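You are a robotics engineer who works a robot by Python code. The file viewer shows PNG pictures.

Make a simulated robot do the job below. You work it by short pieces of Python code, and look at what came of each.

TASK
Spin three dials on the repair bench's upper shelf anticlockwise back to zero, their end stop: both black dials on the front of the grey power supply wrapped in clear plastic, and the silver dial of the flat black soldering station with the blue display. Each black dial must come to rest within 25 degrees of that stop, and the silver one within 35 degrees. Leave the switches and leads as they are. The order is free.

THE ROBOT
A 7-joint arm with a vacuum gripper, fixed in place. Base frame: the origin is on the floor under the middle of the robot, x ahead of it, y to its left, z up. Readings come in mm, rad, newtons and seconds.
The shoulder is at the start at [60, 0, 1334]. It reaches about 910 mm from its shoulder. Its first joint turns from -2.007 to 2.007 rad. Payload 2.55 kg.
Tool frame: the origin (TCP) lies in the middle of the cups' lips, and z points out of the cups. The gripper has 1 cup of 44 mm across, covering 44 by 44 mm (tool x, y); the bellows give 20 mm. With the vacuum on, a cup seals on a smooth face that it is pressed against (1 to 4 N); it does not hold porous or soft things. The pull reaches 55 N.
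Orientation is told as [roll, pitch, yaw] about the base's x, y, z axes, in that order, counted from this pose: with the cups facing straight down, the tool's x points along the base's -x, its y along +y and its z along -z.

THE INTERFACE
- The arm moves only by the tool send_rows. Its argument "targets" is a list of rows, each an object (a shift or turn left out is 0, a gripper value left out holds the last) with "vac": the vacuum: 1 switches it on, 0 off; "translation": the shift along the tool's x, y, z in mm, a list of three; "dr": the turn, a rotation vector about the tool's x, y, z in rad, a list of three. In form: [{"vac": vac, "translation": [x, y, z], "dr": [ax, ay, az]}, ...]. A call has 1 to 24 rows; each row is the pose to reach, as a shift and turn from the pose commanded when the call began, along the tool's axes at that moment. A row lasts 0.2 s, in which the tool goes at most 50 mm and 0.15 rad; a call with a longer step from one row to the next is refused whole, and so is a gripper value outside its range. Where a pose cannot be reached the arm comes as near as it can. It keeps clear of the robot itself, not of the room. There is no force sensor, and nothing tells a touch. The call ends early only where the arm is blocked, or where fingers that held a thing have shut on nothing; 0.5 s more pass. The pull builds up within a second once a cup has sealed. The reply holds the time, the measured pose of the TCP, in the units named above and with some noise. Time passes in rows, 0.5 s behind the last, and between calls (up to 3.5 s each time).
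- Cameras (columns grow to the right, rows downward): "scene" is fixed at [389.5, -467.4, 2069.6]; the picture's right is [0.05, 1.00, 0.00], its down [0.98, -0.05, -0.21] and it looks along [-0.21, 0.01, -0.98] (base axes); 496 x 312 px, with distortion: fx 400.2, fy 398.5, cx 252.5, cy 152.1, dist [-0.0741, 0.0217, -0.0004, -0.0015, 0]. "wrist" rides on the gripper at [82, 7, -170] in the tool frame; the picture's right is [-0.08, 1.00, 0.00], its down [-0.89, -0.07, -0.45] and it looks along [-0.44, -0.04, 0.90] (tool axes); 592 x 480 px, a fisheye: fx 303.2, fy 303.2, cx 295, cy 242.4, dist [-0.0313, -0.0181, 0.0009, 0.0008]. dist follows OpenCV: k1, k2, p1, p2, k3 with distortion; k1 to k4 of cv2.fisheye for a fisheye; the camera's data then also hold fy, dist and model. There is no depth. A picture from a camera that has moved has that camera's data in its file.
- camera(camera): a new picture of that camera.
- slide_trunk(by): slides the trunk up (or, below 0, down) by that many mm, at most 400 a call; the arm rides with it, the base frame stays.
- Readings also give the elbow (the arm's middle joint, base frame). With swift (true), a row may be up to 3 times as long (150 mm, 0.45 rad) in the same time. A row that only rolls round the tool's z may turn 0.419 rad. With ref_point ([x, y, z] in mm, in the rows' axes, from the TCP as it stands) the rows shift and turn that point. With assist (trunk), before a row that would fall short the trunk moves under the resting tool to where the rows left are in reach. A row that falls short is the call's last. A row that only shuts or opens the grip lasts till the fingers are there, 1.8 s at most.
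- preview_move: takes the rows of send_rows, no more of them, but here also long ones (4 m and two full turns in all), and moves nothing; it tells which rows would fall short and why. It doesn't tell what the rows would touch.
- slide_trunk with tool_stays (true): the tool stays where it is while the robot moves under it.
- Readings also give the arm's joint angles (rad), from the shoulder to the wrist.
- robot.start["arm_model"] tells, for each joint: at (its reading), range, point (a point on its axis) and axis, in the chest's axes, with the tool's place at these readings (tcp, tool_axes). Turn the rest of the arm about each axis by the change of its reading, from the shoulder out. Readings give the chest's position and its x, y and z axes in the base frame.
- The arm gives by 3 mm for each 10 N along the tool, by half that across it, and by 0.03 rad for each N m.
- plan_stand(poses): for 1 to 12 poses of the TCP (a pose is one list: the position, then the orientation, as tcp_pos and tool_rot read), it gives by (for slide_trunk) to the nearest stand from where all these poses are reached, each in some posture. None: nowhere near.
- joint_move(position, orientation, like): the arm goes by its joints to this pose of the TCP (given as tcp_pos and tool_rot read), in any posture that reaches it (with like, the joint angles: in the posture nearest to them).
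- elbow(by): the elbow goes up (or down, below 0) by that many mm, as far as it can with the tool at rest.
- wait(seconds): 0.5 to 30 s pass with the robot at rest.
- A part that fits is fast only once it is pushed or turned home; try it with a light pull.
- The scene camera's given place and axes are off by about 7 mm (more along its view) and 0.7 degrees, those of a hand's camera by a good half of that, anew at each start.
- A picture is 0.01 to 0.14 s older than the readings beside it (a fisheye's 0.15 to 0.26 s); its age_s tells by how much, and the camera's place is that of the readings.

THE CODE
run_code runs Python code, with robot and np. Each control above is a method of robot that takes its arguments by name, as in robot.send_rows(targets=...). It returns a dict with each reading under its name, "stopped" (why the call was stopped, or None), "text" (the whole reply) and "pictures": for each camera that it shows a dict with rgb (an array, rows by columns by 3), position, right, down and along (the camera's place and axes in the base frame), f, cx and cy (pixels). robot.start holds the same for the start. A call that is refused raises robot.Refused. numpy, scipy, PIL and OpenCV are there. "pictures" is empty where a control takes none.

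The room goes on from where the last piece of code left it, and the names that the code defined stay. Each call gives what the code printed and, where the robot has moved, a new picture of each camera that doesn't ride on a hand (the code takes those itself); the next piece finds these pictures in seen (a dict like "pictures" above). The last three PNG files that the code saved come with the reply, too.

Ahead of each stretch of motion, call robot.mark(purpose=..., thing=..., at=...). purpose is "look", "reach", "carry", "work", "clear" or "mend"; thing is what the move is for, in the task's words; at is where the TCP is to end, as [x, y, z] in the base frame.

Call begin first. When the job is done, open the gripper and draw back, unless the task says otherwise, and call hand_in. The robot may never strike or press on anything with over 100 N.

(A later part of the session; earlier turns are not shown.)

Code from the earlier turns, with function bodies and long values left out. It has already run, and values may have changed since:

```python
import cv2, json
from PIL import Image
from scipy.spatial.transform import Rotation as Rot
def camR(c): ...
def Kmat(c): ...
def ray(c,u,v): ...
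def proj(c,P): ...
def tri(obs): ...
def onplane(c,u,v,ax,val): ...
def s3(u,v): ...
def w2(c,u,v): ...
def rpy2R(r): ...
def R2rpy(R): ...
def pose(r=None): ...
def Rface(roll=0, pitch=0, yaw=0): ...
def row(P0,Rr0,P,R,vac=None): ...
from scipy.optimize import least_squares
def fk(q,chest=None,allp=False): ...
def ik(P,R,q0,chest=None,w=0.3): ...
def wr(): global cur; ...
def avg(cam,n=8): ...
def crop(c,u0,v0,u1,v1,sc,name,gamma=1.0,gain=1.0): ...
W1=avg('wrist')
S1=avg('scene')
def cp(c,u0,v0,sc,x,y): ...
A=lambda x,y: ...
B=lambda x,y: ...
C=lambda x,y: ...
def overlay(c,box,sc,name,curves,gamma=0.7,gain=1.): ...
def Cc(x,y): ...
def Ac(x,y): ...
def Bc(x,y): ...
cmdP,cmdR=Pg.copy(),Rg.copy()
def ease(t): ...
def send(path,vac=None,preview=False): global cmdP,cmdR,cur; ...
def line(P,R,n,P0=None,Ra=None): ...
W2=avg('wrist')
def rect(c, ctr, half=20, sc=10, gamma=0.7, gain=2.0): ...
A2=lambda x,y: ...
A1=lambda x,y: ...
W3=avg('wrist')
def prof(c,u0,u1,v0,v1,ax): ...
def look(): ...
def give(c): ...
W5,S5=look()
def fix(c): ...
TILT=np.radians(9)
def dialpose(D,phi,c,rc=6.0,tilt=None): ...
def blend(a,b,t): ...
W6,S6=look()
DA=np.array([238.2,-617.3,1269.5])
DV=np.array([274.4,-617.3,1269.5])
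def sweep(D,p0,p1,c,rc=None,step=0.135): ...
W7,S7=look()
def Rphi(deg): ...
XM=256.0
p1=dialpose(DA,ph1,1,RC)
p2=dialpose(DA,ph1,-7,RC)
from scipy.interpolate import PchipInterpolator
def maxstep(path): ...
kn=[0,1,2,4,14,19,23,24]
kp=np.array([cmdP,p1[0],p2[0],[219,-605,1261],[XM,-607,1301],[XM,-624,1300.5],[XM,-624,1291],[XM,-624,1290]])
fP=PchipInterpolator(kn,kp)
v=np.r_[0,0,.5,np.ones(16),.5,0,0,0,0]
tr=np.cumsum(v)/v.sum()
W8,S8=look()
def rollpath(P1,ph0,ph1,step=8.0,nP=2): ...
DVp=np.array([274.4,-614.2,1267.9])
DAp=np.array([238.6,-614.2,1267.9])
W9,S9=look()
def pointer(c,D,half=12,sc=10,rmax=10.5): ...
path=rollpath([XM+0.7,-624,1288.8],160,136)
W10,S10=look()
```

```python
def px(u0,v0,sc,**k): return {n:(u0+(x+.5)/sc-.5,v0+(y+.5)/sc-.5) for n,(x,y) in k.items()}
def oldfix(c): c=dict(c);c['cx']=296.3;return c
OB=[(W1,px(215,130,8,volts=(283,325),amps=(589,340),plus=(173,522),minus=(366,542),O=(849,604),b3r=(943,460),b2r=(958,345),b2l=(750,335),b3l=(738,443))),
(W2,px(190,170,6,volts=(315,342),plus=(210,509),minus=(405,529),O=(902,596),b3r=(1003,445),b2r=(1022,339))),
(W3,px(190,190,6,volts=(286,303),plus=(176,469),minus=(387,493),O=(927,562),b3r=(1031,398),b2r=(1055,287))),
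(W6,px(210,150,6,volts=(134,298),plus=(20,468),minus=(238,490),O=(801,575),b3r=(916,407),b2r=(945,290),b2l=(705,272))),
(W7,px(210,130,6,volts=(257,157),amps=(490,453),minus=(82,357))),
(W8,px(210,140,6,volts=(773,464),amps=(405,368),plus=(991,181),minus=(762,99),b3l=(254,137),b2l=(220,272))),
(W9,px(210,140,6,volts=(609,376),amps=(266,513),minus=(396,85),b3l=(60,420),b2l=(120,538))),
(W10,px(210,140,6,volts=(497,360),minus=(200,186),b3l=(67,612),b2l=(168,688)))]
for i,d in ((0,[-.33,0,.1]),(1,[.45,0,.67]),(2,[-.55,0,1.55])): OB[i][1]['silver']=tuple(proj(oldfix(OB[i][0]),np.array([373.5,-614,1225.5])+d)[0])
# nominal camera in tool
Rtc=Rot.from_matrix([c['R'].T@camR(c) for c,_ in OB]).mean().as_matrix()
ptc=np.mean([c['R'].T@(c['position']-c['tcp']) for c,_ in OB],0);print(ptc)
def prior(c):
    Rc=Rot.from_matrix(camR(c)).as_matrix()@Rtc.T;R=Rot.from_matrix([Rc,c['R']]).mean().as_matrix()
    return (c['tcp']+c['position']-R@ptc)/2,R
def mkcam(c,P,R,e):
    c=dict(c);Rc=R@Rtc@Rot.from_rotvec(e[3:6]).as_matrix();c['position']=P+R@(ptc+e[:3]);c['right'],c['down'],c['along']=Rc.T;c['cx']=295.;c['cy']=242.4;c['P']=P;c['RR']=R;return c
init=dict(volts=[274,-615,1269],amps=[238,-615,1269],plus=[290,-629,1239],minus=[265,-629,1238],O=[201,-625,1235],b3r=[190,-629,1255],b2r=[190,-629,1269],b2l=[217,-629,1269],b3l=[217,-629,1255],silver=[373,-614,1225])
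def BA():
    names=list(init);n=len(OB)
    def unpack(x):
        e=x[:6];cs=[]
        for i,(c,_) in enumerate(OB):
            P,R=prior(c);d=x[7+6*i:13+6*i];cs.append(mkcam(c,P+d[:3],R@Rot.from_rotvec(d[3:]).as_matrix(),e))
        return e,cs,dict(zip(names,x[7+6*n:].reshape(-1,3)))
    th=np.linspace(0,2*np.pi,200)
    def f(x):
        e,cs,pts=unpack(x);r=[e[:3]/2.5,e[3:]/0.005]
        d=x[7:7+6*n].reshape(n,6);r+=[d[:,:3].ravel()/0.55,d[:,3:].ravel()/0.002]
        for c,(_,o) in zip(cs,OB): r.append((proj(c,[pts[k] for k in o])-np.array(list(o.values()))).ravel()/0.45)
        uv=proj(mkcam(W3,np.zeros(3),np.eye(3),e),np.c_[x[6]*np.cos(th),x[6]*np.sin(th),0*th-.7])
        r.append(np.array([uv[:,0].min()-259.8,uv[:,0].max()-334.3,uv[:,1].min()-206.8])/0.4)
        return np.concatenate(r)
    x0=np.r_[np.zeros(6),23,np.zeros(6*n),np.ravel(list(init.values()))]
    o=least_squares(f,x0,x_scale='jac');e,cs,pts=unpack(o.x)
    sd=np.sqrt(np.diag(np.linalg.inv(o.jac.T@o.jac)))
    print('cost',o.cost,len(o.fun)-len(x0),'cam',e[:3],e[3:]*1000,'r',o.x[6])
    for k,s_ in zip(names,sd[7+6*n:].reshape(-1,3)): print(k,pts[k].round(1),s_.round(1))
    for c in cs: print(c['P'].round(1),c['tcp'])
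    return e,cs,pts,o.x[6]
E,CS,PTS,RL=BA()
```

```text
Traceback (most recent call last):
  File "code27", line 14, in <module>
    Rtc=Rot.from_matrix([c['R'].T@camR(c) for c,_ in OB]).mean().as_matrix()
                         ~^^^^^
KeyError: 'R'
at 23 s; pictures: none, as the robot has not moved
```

```python
W1['tcp']=np.array([227.2,-500.2,1254.0]);W1['R']=rpy2R([1.57,1.42,3.14])
Rtc=Rot.from_matrix([c['R'].T@camR(c) for c,_ in OB]).mean().as_matrix()
ptc=np.mean([c['R'].T@(c['position']-c['tcp']) for c,_ in OB],0);print(ptc)
def prior(c):
    Rc=Rot.from_matrix(camR(c)).as_matrix()@Rtc.T;R=Rot.from_matrix([Rc,c['R']]).mean().as_matrix()
    return (c['tcp']+c['position']-R@ptc)/2,R
def mkcam(c,P,R,e):
    c=dict(c);Rc=R@Rtc@Rot.from_rotvec(e[3:6]).as_matrix();c['position']=P+R@(ptc+e[:3]);c['right'],c['down'],c['along']=Rc.T;c['cx']=295.;c['cy']=242.4;c['P']=P;c['RR']=R;return c
init=dict(volts=[274,-615,1269],amps=[238,-615,1269],plus=[290,-629,1239],minus=[265,-629,1238],O=[201,-625,1235],b3r=[190,-629,1255],b2r=[190,-629,1269],b2l=[217,-629,1269],b3l=[217,-629,1255],silver=[373,-614,1225])
def BA():
    names=list(init);n=len(OB)
    def unpack(x):
        e=x[:6];cs=[]
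        for i,(c,_) in enumerate(OB):
            P,R=prior(c);d=x[7+6*i:13+6*i];cs.append(mkcam(c,P+d[:3],R@Rot.from_rotvec(d[3:]).as_matrix(),e))
        return e,cs,dict(zip(names,x[7+6*n:].reshape(-1,3)))
    th=np.linspace(0,2*np.pi,200)
    def f(x):
        e,cs,pts=unpack(x);r=[e[:3]/2.5,e[3:]/0.005]
        d=x[7:7+6*n].reshape(n,6);r+=[d[:,:3].ravel()/0.55,d[:,3:].ravel()/0.002]
        for c,(_,o) in zip(cs,OB): r.append((proj(c,[pts[k] for k in o])-np.array(list(o.values()))).ravel()/0.45)
        uv=proj(mkcam(W3,np.zeros(3),np.eye(3),e),np.c_[x[6]*np.cos(th),x[6]*np.sin(th),0*th-.7])
        r.append(np.array([uv[:,0].min()-259.8,uv[:,0].max()-334.3,uv[:,1].min()-206.8])/0.4)
        return np.concatenate(r)
    x0=np.r_[np.zeros(6),23,np.zeros(6*n),np.ravel(list(init.values()))]
    o=least_squares(f,x0,x_scale='jac');e,cs,pts=unpack(o.x)
    sd=np.sqrt(np.diag(np.linalg.inv(o.jac.T@o.jac)))
    print('cost',o.cost,len(o.fun)-len(x0),'cam',e[:3],e[3:]*1000,'r',o.x[6])
    for k,s_ in zip(names,sd[7+6*n:].reshape(-1,3)): print(k,pts[k].round(1),s_.round(1))
    for c in cs: print(c['P'].round(1),c['tcp'])
    return e,cs,pts,o.x[6]
E,CS,PTS,RL=BA()
```

```text
[  82.91    6.7  -169.6 ]
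cost 31.313357249535557 70 cam [-1.   -0.94  2.67] [ 1.18 -2.78 -0.89] r 22.83633207994351
volts [ 274.4 -618.8 1268.4] [0.3 0.9 0.3]
amps [ 237.7 -619.9 1268.3] [0.3 1.  0.3]
plus [ 290.7 -634.1 1237.5] [0.5 1.1 0.5]
minus [ 265.3 -633.8 1236.5] [0.3 1.  0.4]
O [ 201.5 -629.7 1234. ] [0.6 1.9 1.1]
b3r [ 190.  -638.8 1252. ] [0.7 2.1 1. ]
b2r [ 190.5 -636.6 1267.9] [0.7 2.2 0.9]
b2l [ 217.3 -633.9 1268.2] [0.4 1.  0.3]
b3l [ 217.7 -633.7 1253.5] [0.4 1.2 0.4]
silver [ 374.7 -619.  1223.6] [1.4 2.1 1.4]
[ 228.  -500.1 1253.8] [ 227.2 -500.2 1254. ]
[ 237.5 -599.8 1269.6] [ 238.5 -599.6 1269.9]
[ 237.6 -620.2 1269.3] [ 237.2 -620.3 1269.3]
[ 234.1 -616.8 1243.4] [ 234.4 -616.7 1243.4]
[ 215.1 -619.9 1256.6] [ 215.  -620.6 1256.1]
[ 256.  -622.7 1291.8] [ 255.9 -622.8 1290.7]
[ 255.7 -623.1 1289.7] [ 255.6 -623.  1290.2]
[ 255.  -623.  1288.7] [ 254.5 -622.4 1288.7]
at 23 s; pictures: none, as the robot has not moved
```

```python
def pl(u0,v0,sc,l): return [(u0+(x+.5)/sc-.5,v0+(y+.5)/sc-.5) for x,y in l]
CU={'rest':(pl(252,175,8,[(64,520),(662,515),(365,256),(186,316),(495,287),(93,630),(640,610)]),pl(252,175,8,[(365,402),(112,610),(612,590),(165,475),(548,458),(160,760),(560,760)])),
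'W7':(pl(252,175,8,[(50,530),(662,510),(360,258),(120,355),(500,292),(620,385),(75,625),(650,580)]),pl(252,175,8,[(370,420),(113,620),(615,600),(185,475),(585,515),(165,775),(570,760)])),
'W8':(pl(210,140,6,[(540,425),(285,640),(320,530),(620,450),(310,740)]),pl(210,140,6,[(530,505),(335,680),(715,690),(400,550),(660,560)])),
'W9':(pl(210,140,6,[(500,458),(420,490),(775,680),(720,535),(750,790)]),pl(210,140,6,[(535,530),(340,700),(725,700),(665,580),(400,580),(365,800),(690,820)])),
'W10':(pl(210,140,6,[(500,456),(263,680),(710,680),(330,520),(650,520),(310,830),(380,880),(680,790)]),pl(210,140,6,[(530,530),(325,700),(400,572),(650,590)]))}
CT=mkcam(W3,np.zeros(3),np.eye(3),E)
def circ_res(uvs,ctr,nrm,r):
    o=CT['position'];out=[]
    for u,v in uvs:
        d=ray(CT,u,v);P=o+d*((ctr-o)@nrm)/(d@nrm);out.append(np.linalg.norm(P-ctr)-r)
    return out
def cupgeo(L,st):
    n=Rot.from_rotvec([st[1],st[2],0]).apply([0,0,1]);return np.array([0,0,-L-st[0]]),n
def f(x):
    L,zf,rf,rl=x[:4];r=[(L-19)/20]
    for i,(k,(a,b)) in enumerate(CU.items()):
        st=np.zeros(3) if i==0 else x[1+3*i:4+3*i];pv,n=cupgeo(L,st)
        r+=circ_res(a,pv+n*(L-.7),n,rl)+circ_res(b,pv+n*(L-zf),n,rf)
    return r
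o=least_squares(f,np.r_[19,13,18,22.8,np.zeros(12)]);LP,ZF,RF,RL=o.x[:4];print(o.x[:4],np.std(o.fun))
for i,(k,c) in enumerate(zip(list(CU)[1:],CS[4:])):
    st=o.x[4+3*i:7+3*i];pv,n=cupgeo(LP,st);ctr=c['P']+c['RR']@(pv+n*LP);nb=c['RR']@n
    print(k,'slide',st[0].round(1),'tilt',np.degrees(np.hypot(*st[1:])).round(1),'axis',nb,'lip ctr',ctr,'dist V,A',[np.hypot(*(ctr-PTS[m])[[0,2]]).round(1) for m in ('volts','amps')])
```

```text
[19.54 15.51 18.   22.94] 0.24720093507901472
W7 slide 2.7 tilt 4.6 axis [-0.05 -1.   -0.06] lip ctr [ 216.94 -617.43 1257.23] dist V,A [np.float64(58.5), np.float64(23.5)]
W8 slide 0.4 tilt 10.7 axis [-0.02 -0.98  0.18] lip ctr [ 255.45 -621.92 1295.36] dist V,A [np.float64(32.9), np.float64(32.4)]
W9 slide 5.1 tilt 16.2 axis [ 0.01 -0.96  0.28] lip ctr [ 255.77 -617.27 1295.14] dist V,A [np.float64(32.6), np.float64(32.4)]
W10 slide 6.1 tilt 17.8 axis [-0.3  -0.95  0.02] lip ctr [ 249.03 -615.95 1289.23] dist V,A [np.float64(32.8), np.float64(23.8)]
at 23 s; pictures: none, as the robot has not moved
```

```python
YAW=np.radians(8)
def Ry(deg,yaw=None): return Rface(-np.radians(deg),0,YAW if yaw is None else yaw)
def rollpath(P1,ph0,ph1,step=8.0,nP=2,P0=None):
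    P0=cmdP if P0 is None else np.array(P0,float)
    n=int(np.ceil(abs(ph1-ph0)/step))+1
    v=np.ones(n);v[0]=v[-1]=.5;t=np.cumsum(v)/v.sum()
    return [(P0+(np.array(P1)-P0)*min(1,(i+1)/nP),Ry(ph0+(ph1-ph0)*x)) for i,x in enumerate(t)]
def fix(c): return mkcam(c,*prior(c),E)
DVp=PTS['volts'].copy();DAp=PTS['amps'].copy();DSp=PTS['silver'].copy()
seat=[238.5,-625.5,1295.]
wp=[([256.5,-620,1292],136,0),([254,-617.5,1299],140,.25),([248,-618,1303.5],146,.55),([241.5,-621.5,1304],152,.85),([238.8,-625,1303],155,1),([238.5,-625.5,1300],155,1),([238.5,-625.5,1297],155,1),(seat,155,1)]
path=[(np.array(P,float),Ry(ph,YAW*k)) for P,ph,k in wp]
print(maxstep(path))
robot.mark(purpose='mend',thing='black AMPS dial of the power supply',at=seat)
send(path)
W11,S11=look()
robot.mark(purpose='work',thing='black AMPS dial of the power supply',at=seat)
send(rollpath(seat,155,137))
W12,S12=look();print(cmdP)
for c in (W10,W11,W12): print(pointer(c,DVp),pointer(c,DAp))
Image.fromarray(np.hstack([crop(c,220,160,360,300,5,None,0.7,2) for c in (W11,W12)])).save('a.png')
Image.fromarray(np.hstack([rect(W12,D,half=16,sc=14,gain=3) for D in (DVp,DAp)])).save('b.png')
```

```text
(np.float64(7.842193570679061), 0.11277951794745178)
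time_s: 24.8
tcp_pos: [237.6, -626.0, 1294.7]
tool_rot: [1.569, -1.129, -2.998]
joint angles: [1.192, 0.449, 0.344, 1.873, 0.267, -1.11, 0.319]
elbow: [135.7, -191.7, 1561.2]
joints allow a turn about the tool's z of: [2.618, -3.316]
trunk travel left (down, up): [-886.0, 104.0]
chest position: [-0.0, -0.6, 1334.9]
chest axes: [[1.0, 0.0, 0.0002], [0.0, 1.0, 0.0004], [-0.0002, -0.0004, 1.0]]
time_s: 25.9
tcp_pos: [238.5, -625.3, 1296.2]
tool_rot: [1.568, -0.822, -3.002]
joint angles: [1.196, 0.438, 0.356, 1.868, 0.267, -1.103, 0.627]
elbow: [136.1, -190.5, 1562.5]
joints allow a turn about the tool's z of: [2.269, -3.491]
trunk travel left (down, up): [-886.0, 104.0]
chest position: [-0.6, -0.3, 1335.0]
chest axes: [[1.0, 0.0, 0.0006], [0.0, 1.0, 0.0002], [-0.0006, -0.0002, 1.0]]
[ 238.5 -625.5 1295. ]
(-39.4, array([-2.7, -4.3])) (-116.2, array([-2.6,  2.3]))
(-56.8, array([-4.3, -2.7])) (-112.7, array([-4.6,  2.6]))
(-56.1, array([-6. , -5.7])) (-130.3, array([-6.4,  2.5]))
at 26 s; pictures: scene, a.png, b.png
```

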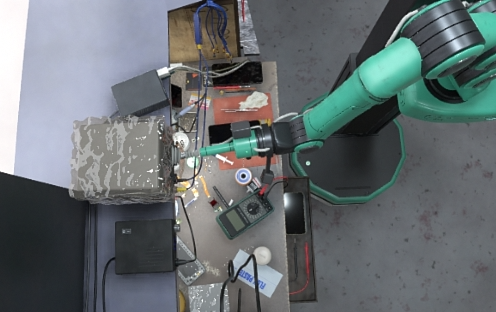

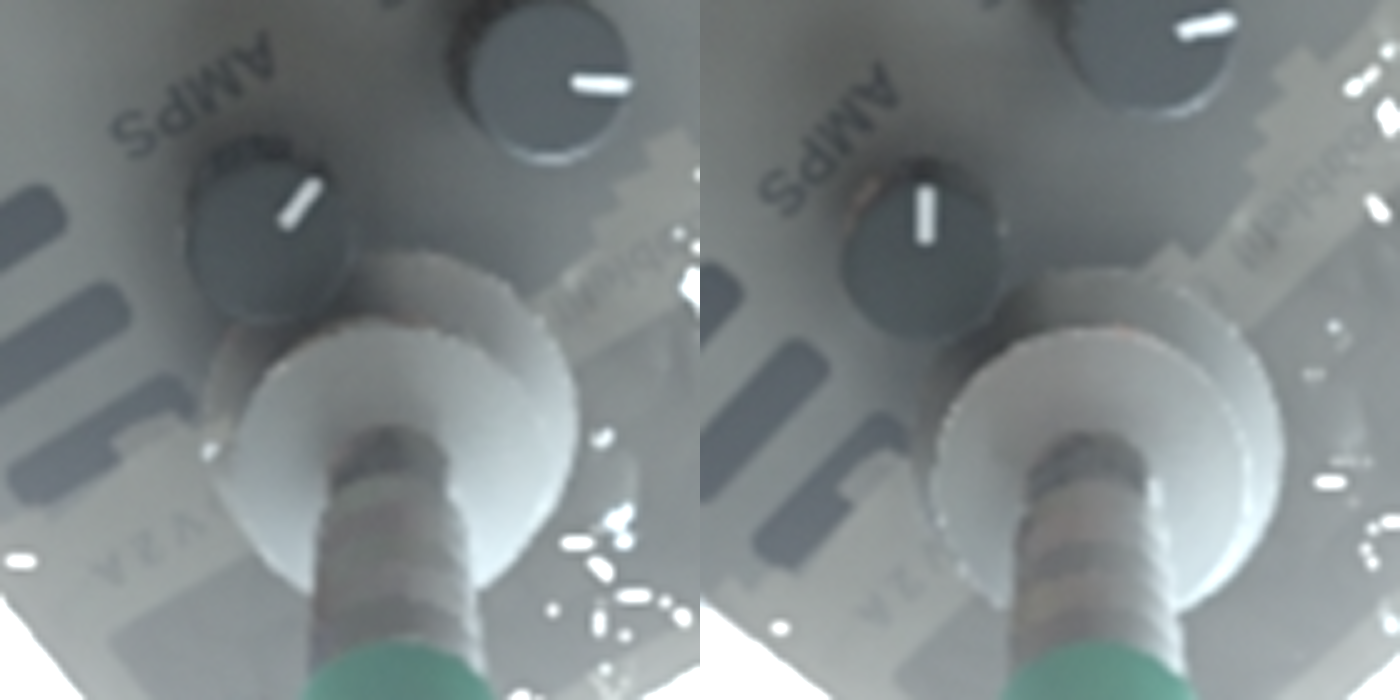

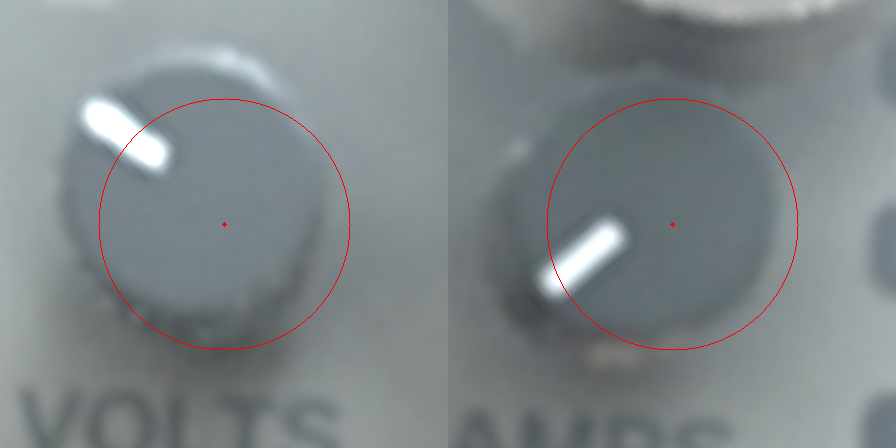

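```python
W12b,S12b=look()
print(pointer(W12b,DVp),pointer(W12b,DAp),W12b['position'],W12['position'],W12b['age_s'])
def shift(a,b,box):
    u0,v0,u1,v1=box
    A_=a['rgbf'][v0:v1,u0:u1].mean(2).astype(np.float32);B_=b['rgbf'][v0:v1,u0:u1].mean(2).astype(np.float32)
    M=np.eye(2,3,dtype=np.float32);cc,M=cv2.findTransformECC(A_,B_,M,cv2.MOTION_EUCLIDEAN,(3,100,1e-6),None,3)
    c=np.array([(u1-u0)/2,(v1-v0)/2]);return (M[:,:2]@c+M[:,2]-c).round(2),round(float(np.degrees(np.arctan2(M[1,0],M[0,0]))),2)
for S in (S5,S7,S8,S9,S10,S11,S12b): print(shift(S1,S,(78,122,158,195)))
Image.fromarray(np.hstack([rect(c,[250,-633,1260],half=110,sc=3) for c in (W11,W12b)])).save('a.png')
Image.fromarray(np.hstack([crop(c,60,100,230,290,4,None,0.8) for c in (S1,S12b)])).save('c.png')
```

```text
(-56.1, array([-6. , -5.6])) (-130.5, array([-6.3,  2.5])) [ 274.3 -447.6 1242.5] [ 274.3  -447.61 1242.49] 0.21
(array([ 0., -0.]), -0.0)
(array([-0., -0.]), -0.0)
(array([-0., -0.]), -0.0)
(array([-0.04,  0.01]), 0.06)
(array([-0.04,  0.01]), 0.06)
(array([-0.04,  0.01]), 0.06)
(array([-0.07,  0.07]), 0.17)
at 26 s; pictures: a.png, c.png
```

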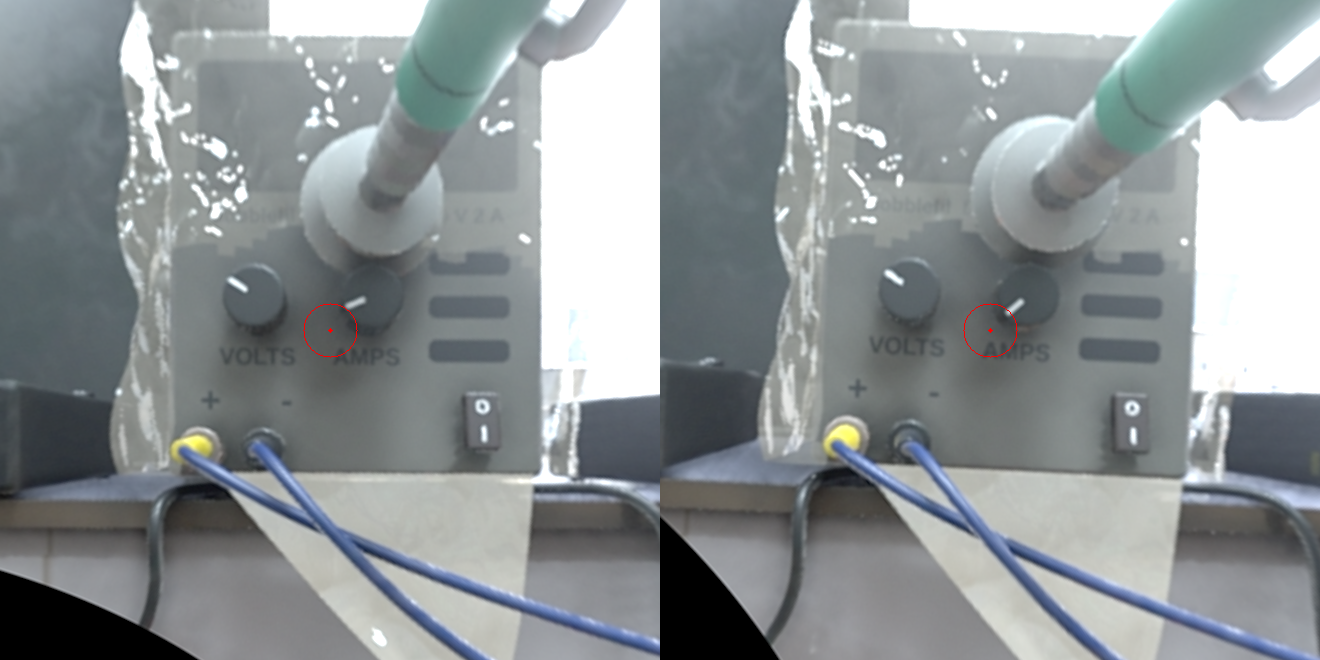

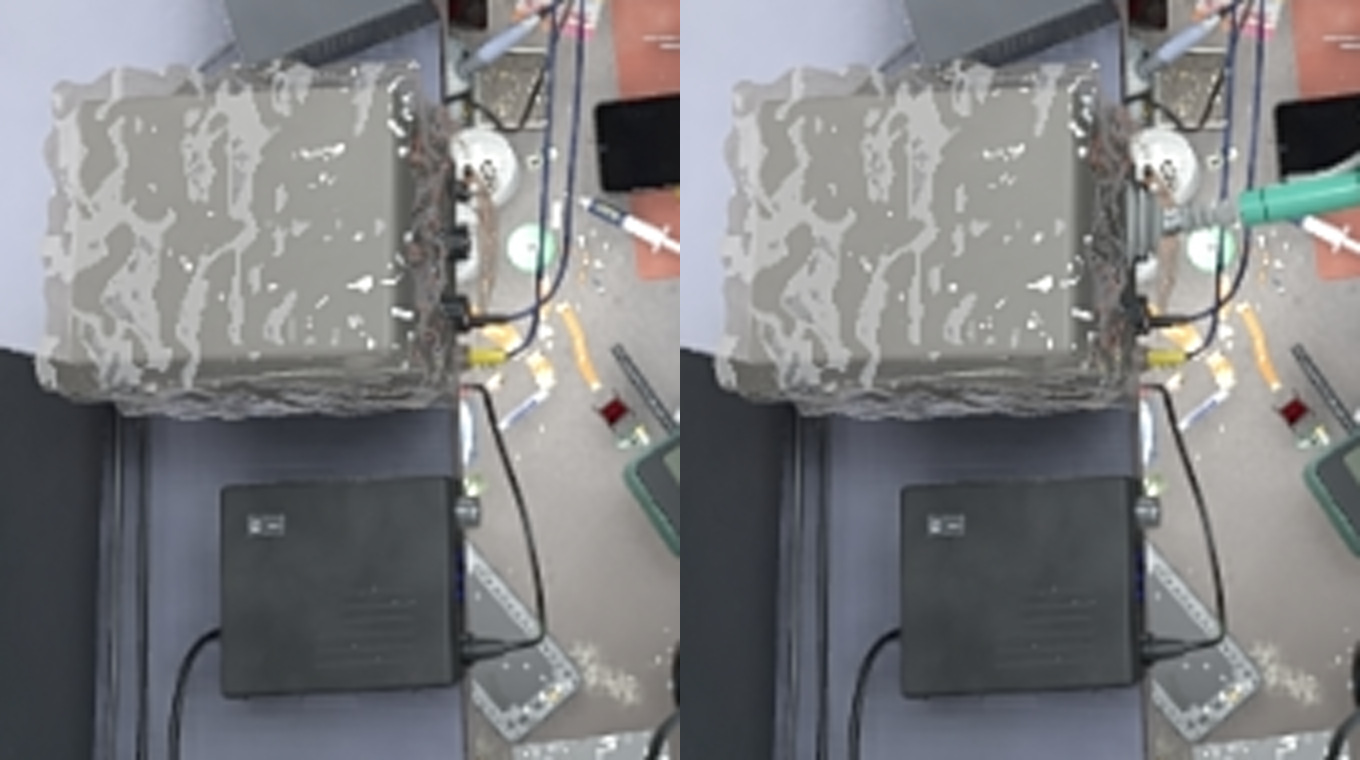

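```python
robot.mark(purpose='work',thing='black AMPS dial of the power supply',at=seat)
send([(cmdP.copy(),Ry(p)) for p in (133,130.3,130)])
W13,S13=look()
print(pointer(W13,DVp),pointer(W13,DAp),shift(S1,S13,(78,122,158,195)))
Image.fromarray(np.hstack([crop(c,220,160,360,300,5,None,0.7,2) for c in (W12,W13)])).save('a.png')
Image.fromarray(np.hstack([rect(W13,D,half=16,sc=14,gain=3) for D in (DSp,DVp,DAp)])).save('b.png')
```

```text
time_s: 26.6
tcp_pos: [235.8, -624.9, 1297.4]
tool_rot: [1.571, -0.698, -3.006]
joint angles: [1.196, 0.433, 0.363, 1.868, 0.269, -1.108, 0.749]
elbow: [134.0, -188.6, 1562.2]
joints allow a turn about the tool's z of: [2.269, -3.665]
trunk travel left (down, up): [-886.0, 104.0]
chest position: [-0.3, -0.3, 1334.6]
chest axes: [[1.0, -0.0001, 0.0008], [0.0001, 1.0, 0.0002], [-0.0008, -0.0002, 1.0]]
(-53.6, array([-5.4, -4.5])) (-134.5, array([-4.5,  3.3])) (array([-0.07,  0.08]), 0.16)
at 27 s; pictures: scene, a.png, b.png
```

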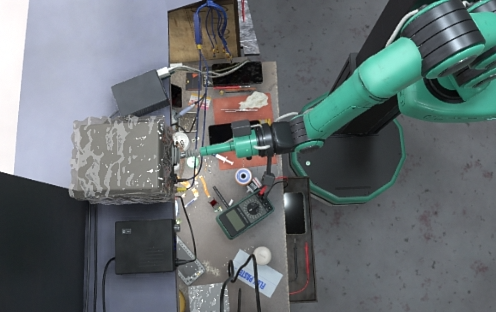

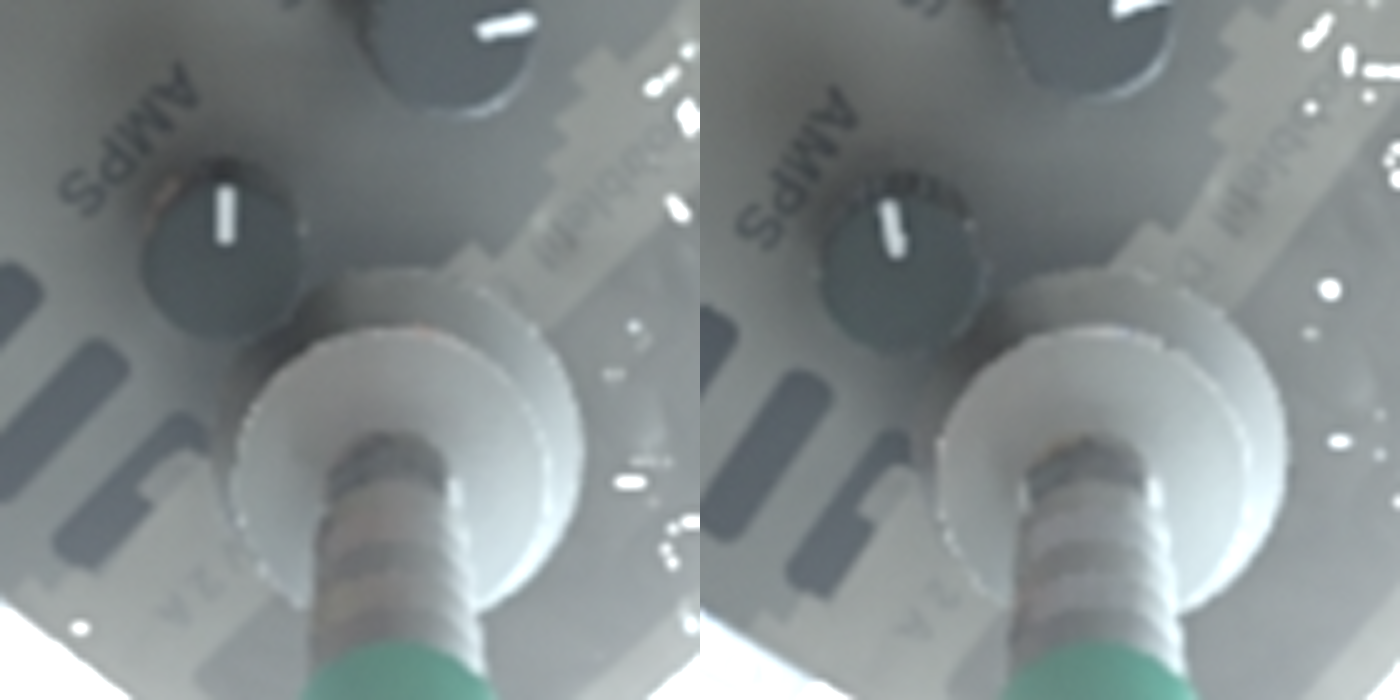

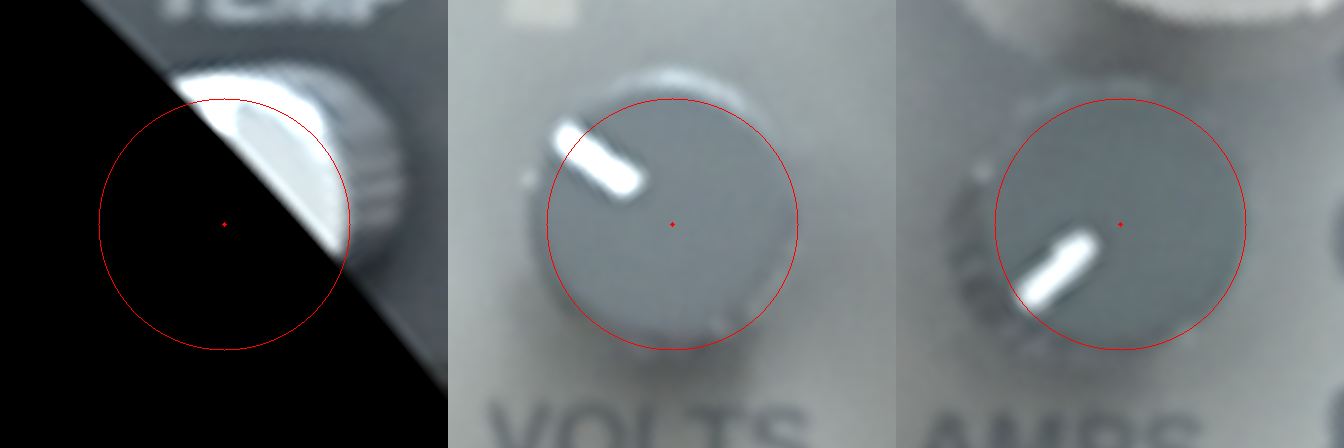

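```python
seat=[275.3,-625.2,1295.3]
wp=[([238.5,-625.5,1298],130),([239,-625,1303],130),([246,-624,1306],134),([258,-624,1306.5],142),([269,-624.5,1305.5],150),([274.5,-625,1303],155),([275.3,-625.2,1300],155),([275.3,-625.2,1297],155),(seat,155)]
path=[(np.array(P,float),Ry(ph)) for P,ph in wp]
robot.mark(purpose='reach',thing='black VOLTS dial of the power supply',at=seat)
send(path)
W14,S14=look()
robot.mark(purpose='work',thing='black VOLTS dial of the power supply',at=seat)
send(rollpath(seat,155,119))
W15,S15=look();print(cmdP,shift(S1,S15,(78,122,158,195)))
for c in (W14,W15): print(pointer(c,DVp),pointer(c,DAp))
Image.fromarray(np.hstack([crop(c,200,160,360,320,4,None,0.7,2) for c in (W14,W15)])).save('a.png')
Image.fromarray(np.vstack([np.hstack([rect(c,D,half=16,sc=12,gain=g) for D,g in ((DSp,1.3),(DVp,3),(DAp,3))]) for c in (W14,W15)])).save('b.png')
```

```text
time_s: 28.7
tcp_pos: [275.6, -624.4, 1294.8]
tool_rot: [1.578, -1.137, -3.012]
joint angles: [1.103, 0.48, 0.342, 1.815, 0.375, -1.1, 0.255]
elbow: [157.7, -189.9, 1556.7]
joints allow a turn about the tool's z of: [2.618, -3.142]
trunk travel left (down, up): [-886.0, 104.0]
chest position: [0.0, -0.5, 1333.0]
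chest axes: [[1.0, 0.0, -0.0001], [0.0, 1.0, 0.0004], [0.0001, -0.0004, 1.0]]
time_s: 30.3
tcp_pos: [274.7, -624.9, 1296.4]
tool_rot: [1.569, -0.506, -3.001]
joint angles: [1.105, 0.457, 0.37, 1.798, 0.372, -1.084, 0.885]
elbow: [152.9, -186.9, 1554.8]
joints allow a turn about the tool's z of: [2.094, -3.84]
trunk travel left (down, up): [-886.0, 104.0]
chest position: [0.1, -0.2, 1333.0]
chest axes: [[1.0, 0.0003, -0.0001], [-0.0003, 1.0, 0.0002], [0.0001, -0.0002, 1.0]]
[ 275.3 -625.2 1295.3] (array([0.  , 0.32]), 0.66)
(-57.3, array([-6.5, -2. ])) (-132.9, array([-5.3,  4.9]))
(-115.7, array([-5.6,  2.5])) (-133.3, array([-3.5,  4.5]))
at 30 s; pictures: scene, a.png, b.png
```

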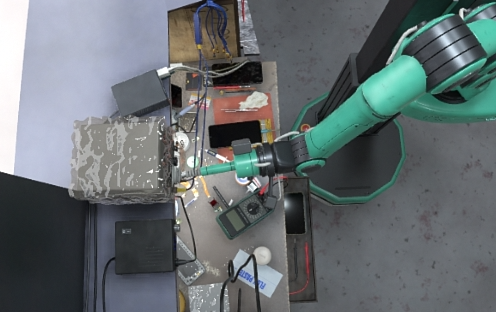

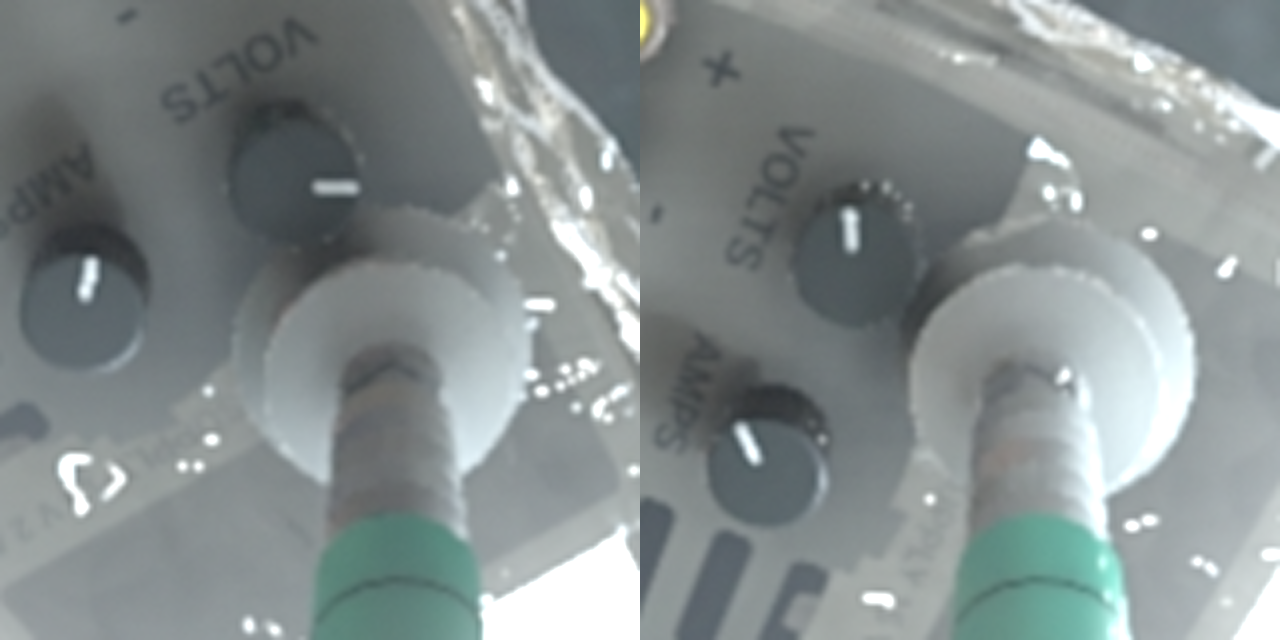

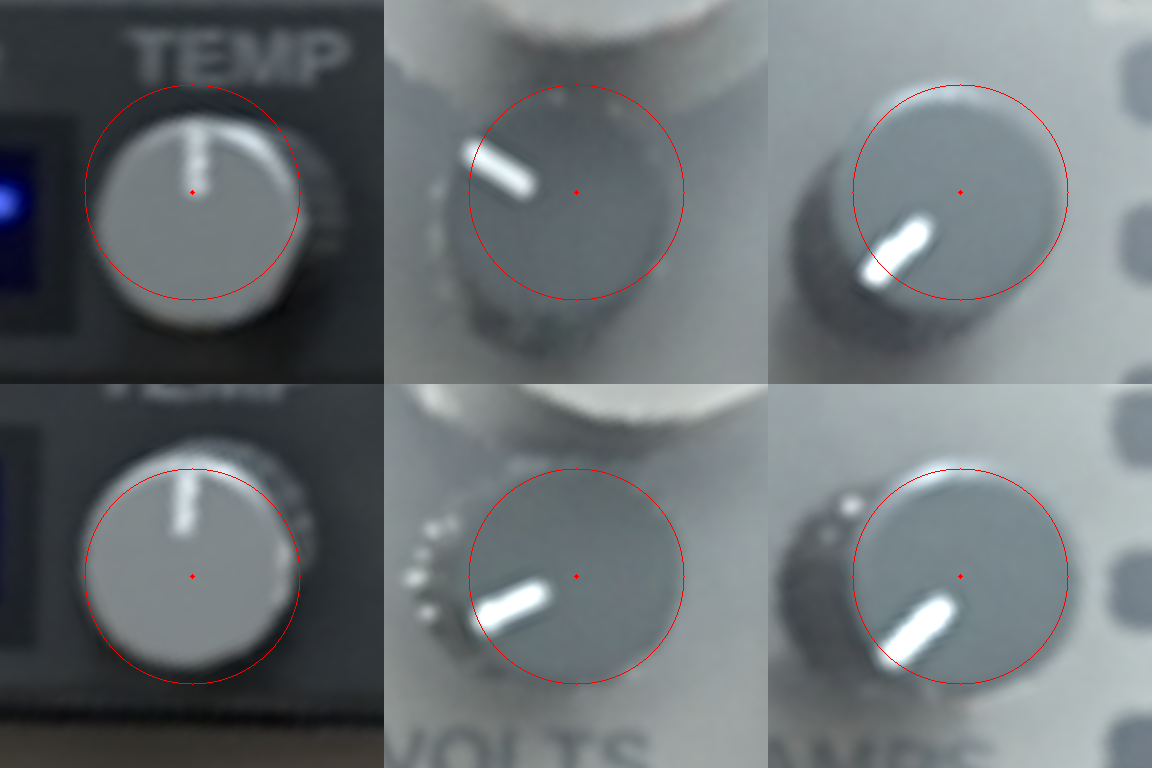

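```python
seat2=[276,-625.0,1295.5]
robot.mark(purpose='work',thing='black VOLTS dial of the power supply',at=seat2)
send([(np.array(seat2),Ry(p)) for p in (115,110,108.3,108)])
W16,S16=look();print(cmdP,[shift(S1,S,(78,122,158,195)) for S in (S14,S15,S16)])
print(pointer(W16,DVp),pointer(W16,DAp))
crop(W16,0,0,592,480,2,'w.png',0.8)
Image.fromarray(np.hstack([rect(W16,D,half=16,sc=12,gain=g) for D,g in ((DSp,1.3),(DVp,3),(DAp,3))])).save('b.png')
```

```text
time_s: 31.2
tcp_pos: [275.6, -624.1, 1295.3]
tool_rot: [1.566, -0.317, -3.003]
joint angles: [1.101, 0.454, 0.38, 1.791, 0.379, -1.082, 1.072]
elbow: [154.6, -189.0, 1552.1]
joints allow a turn about the tool's z of: [1.92, -4.014]
trunk travel left (down, up): [-886.0, 104.0]
chest position: [0.0, -0.4, 1333.0]
chest axes: [[1.0, 0.0, 0.0], [0.0, 1.0, 0.0003], [0.0, -0.0003, 1.0]]
[ 276.  -625.  1295.5] [(array([0.  , 0.33]), 0.66), (array([0.  , 0.32]), 0.66), (array([0.  , 0.33]), 0.66)]
(-128.4, array([-5.5,  4. ])) (-134.1, array([-3.9,  5.7]))
at 31 s; pictures: scene, w.png, b.png
```

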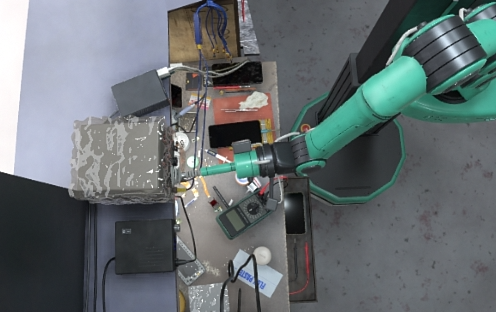

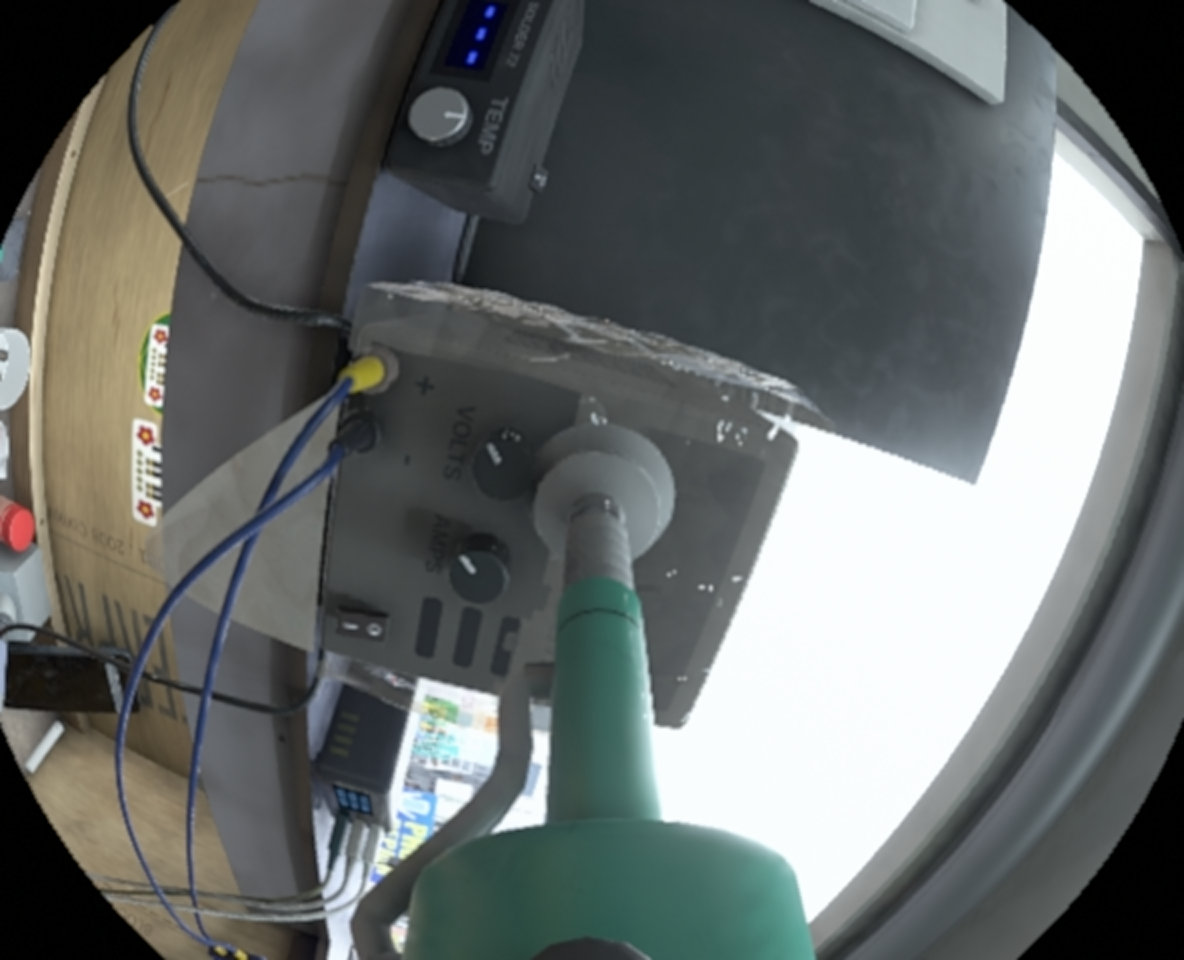

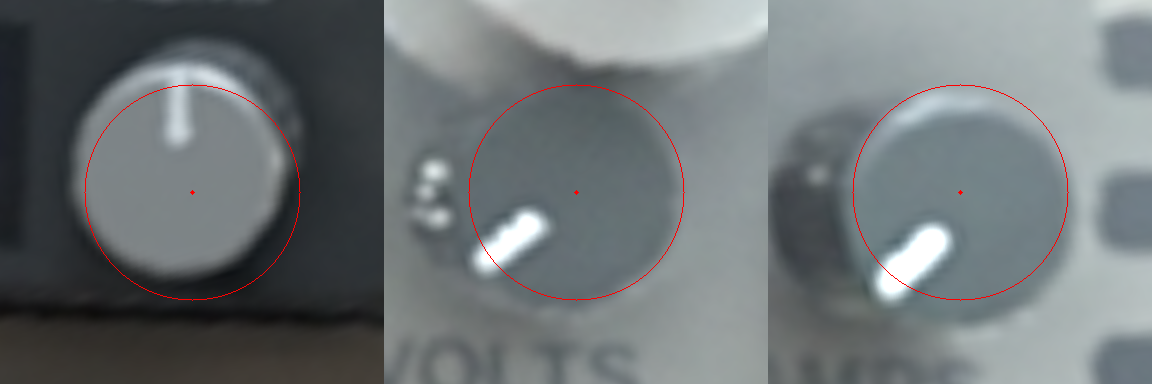

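```python
robot.mark(purpose='work',thing='black VOLTS dial of the power supply',at=seat2)
send([(np.array(seat2),Ry(p)) for p in (104.5,102.3,102)])
W17,S17=look();print(pointer(W17,DVp),pointer(W17,DAp))
DSp=np.array([375.3,-621,1222.5]);seat=[375.8,-626.5,1249.2]
kn=[0,1,2,4,6,8,10,12,15,16]
kp=np.array([cmdP,[276,-625,1298.5],[276.5,-624,1303.5],[292,-616,1305],[326,-612,1290],[360,-614,1269],[374.5,-621,1260],[375.8,-626.5,1258],[375.8,-626.5,1250.2],seat])
fP=PchipInterpolator(kn,kp)
v=np.r_[0,0,.5,np.ones(8),.5,0,0,0,0];tr=np.cumsum(v)/v.sum()
path=[(fP(i),Ry(102+73*tr[i-1])) for i in range(1,17)]
print(maxstep(path),send(path,preview=True))
robot.mark(purpose='reach',thing='silver dial of the soldering station',at=seat)
send(path)
W18,S18=look();print(cmdP,shift(S1,S18,(78,122,158,195)),shift(S1,S18,(110,215,165,280)))
print(pointer(W18,DSp,rmax=7))
crop(W18,0,0,592,480,2,'w.png',0.8)
crop(W18,210,140,390,300,6,'a.png',0.7,2)
Image.fromarray(np.hstack([rect(W18,D,half=16,sc=12,gain=g) for D,g in ((DSp,1.3),(DVp,3),(DAp,3))])).save('b.png')
```

```text
time_s: 32.2
tcp_pos: [275.7, -623.7, 1296.1]
tool_rot: [1.568, -0.213, -3.005]
joint angles: [1.103, 0.45, 0.386, 1.787, 0.379, -1.082, 1.173]
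elbow: [153.2, -187.4, 1552.9]
joints allow a turn about the tool's z of: [1.745, -4.189]
trunk travel left (down, up): [-886.0, 104.0]
chest position: [-0.5, -0.4, 1333.0]
chest axes: [[1.0, -0.0001, 0.0003], [0.0001, 1.0, 0.0003], [-0.0003, -0.0003, 1.0]]
(-130.0, array([-5.1,  4.2])) (-130.2, array([-4.1,  5.1]))
(np.float64(21.768760226229382), 0.14156559488398487) every row is in reach
time_s: 36.4
tcp_pos: [376.5, -626.0, 1248.8]
tool_rot: [1.564, -1.484, -2.998]
joint angles: [0.908, 0.723, 0.309, 1.566, 0.597, -1.107, -0.206]
elbow: [216.9, -202.5, 1503.7]
joints allow a turn about the tool's z of: [3.142, -2.793]
trunk travel left (down, up): [-886.0, 104.0]
chest position: [1.5, -1.0, 1334.2]
chest axes: [[1.0, 0.0, -0.0006], [0.0, 1.0, 0.0004], [0.0006, -0.0004, 1.0]]
[ 375.8 -626.5 1249.2] (array([0.  , 0.33]), 0.66) (array([ 0.01, -0.02]), 0.0)
(45.5, array([ 1.9, -2.9]))
at 36 s; pictures: scene, w.png, a.png, b.png
```

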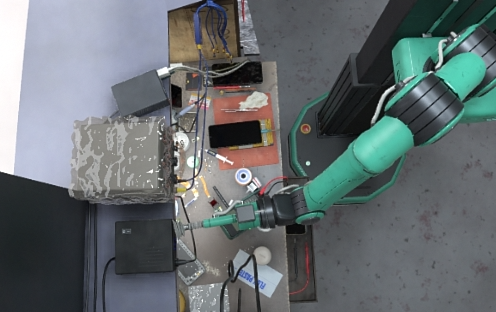

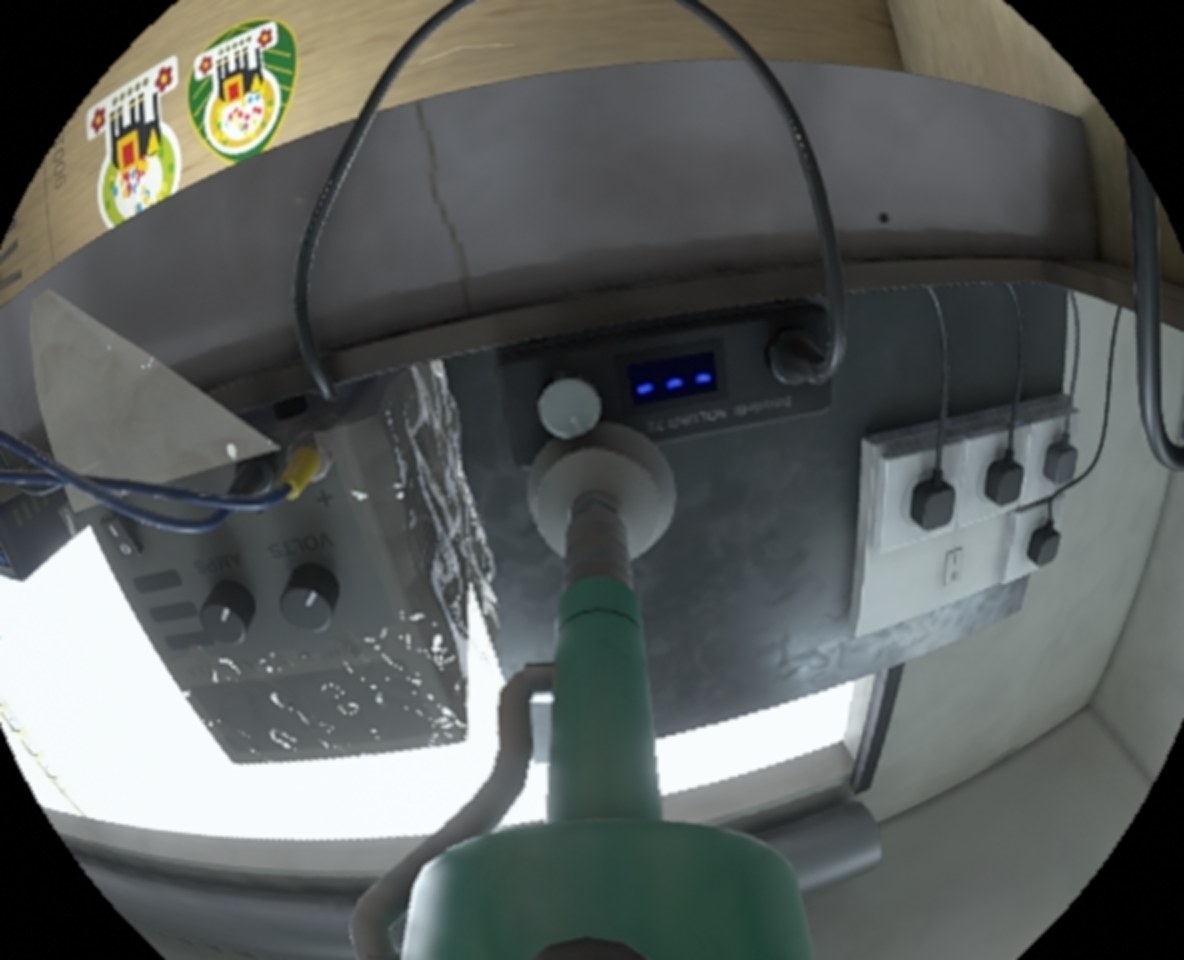

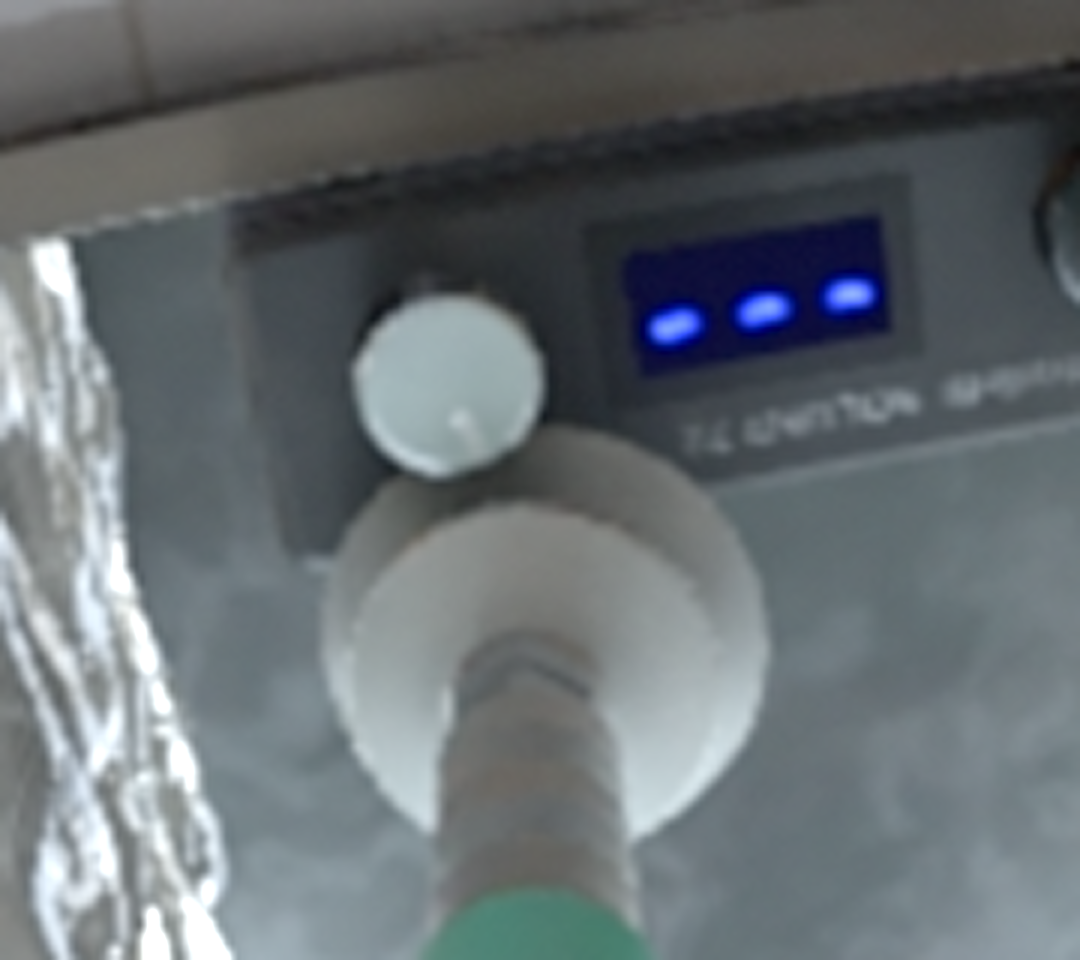

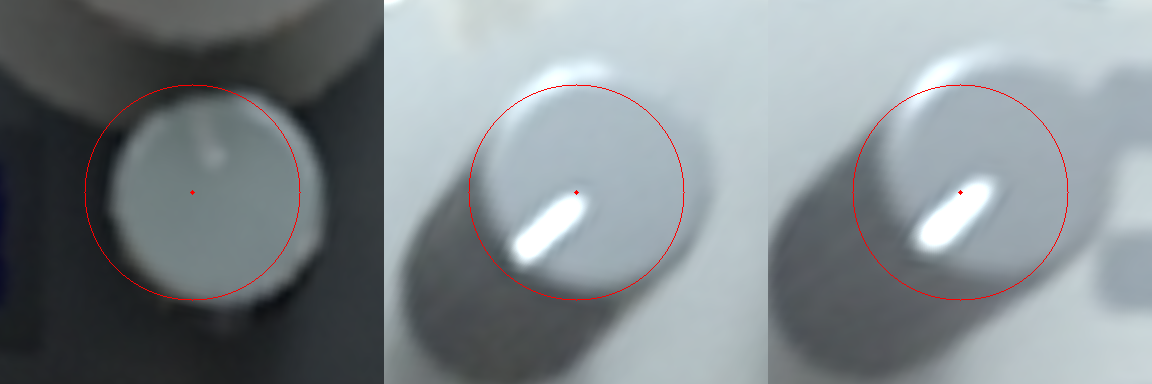

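```python
DSp=np.array([373.5,-620,1222.3]);seat=[375.0,-626.5,1248.8]
robot.mark(purpose='work',thing='silver dial of the soldering station',at=seat)
send(rollpath(seat,175,137))
W19,S19=look();print(cmdP,shift(S1,S19,(110,215,165,280)))
crop(W19,210,140,390,300,6,'a.png',0.8,1.6)
Image.fromarray(np.hstack([rect(W19,D,half=16,sc=12,gain=g,gamma=1.2) for D,g in ((DSp,1.8),(DVp,2),(DAp,2))])).save('b.png')
```

```text
time_s: 37.8
tcp_pos: [372.0, -626.7, 1249.5]
tool_rot: [1.571, -0.823, -3.0]
joint angles: [0.915, 0.695, 0.354, 1.543, 0.586, -1.1, 0.454]
elbow: [213.9, -203.0, 1502.1]
joints allow a turn about the tool's z of: [2.443, -3.491]
trunk travel left (down, up): [-886.0, 104.0]
chest position: [-0.4, -0.8, 1332.7]
chest axes: [[1.0, -0.0002, 0.0003], [0.0002, 1.0, 0.0004], [-0.0003, -0.0004, 1.0]]
[ 375.  -626.5 1248.8] (array([ 0.02, -0.02]), -0.03)
at 38 s; pictures: scene, a.png, b.png
```

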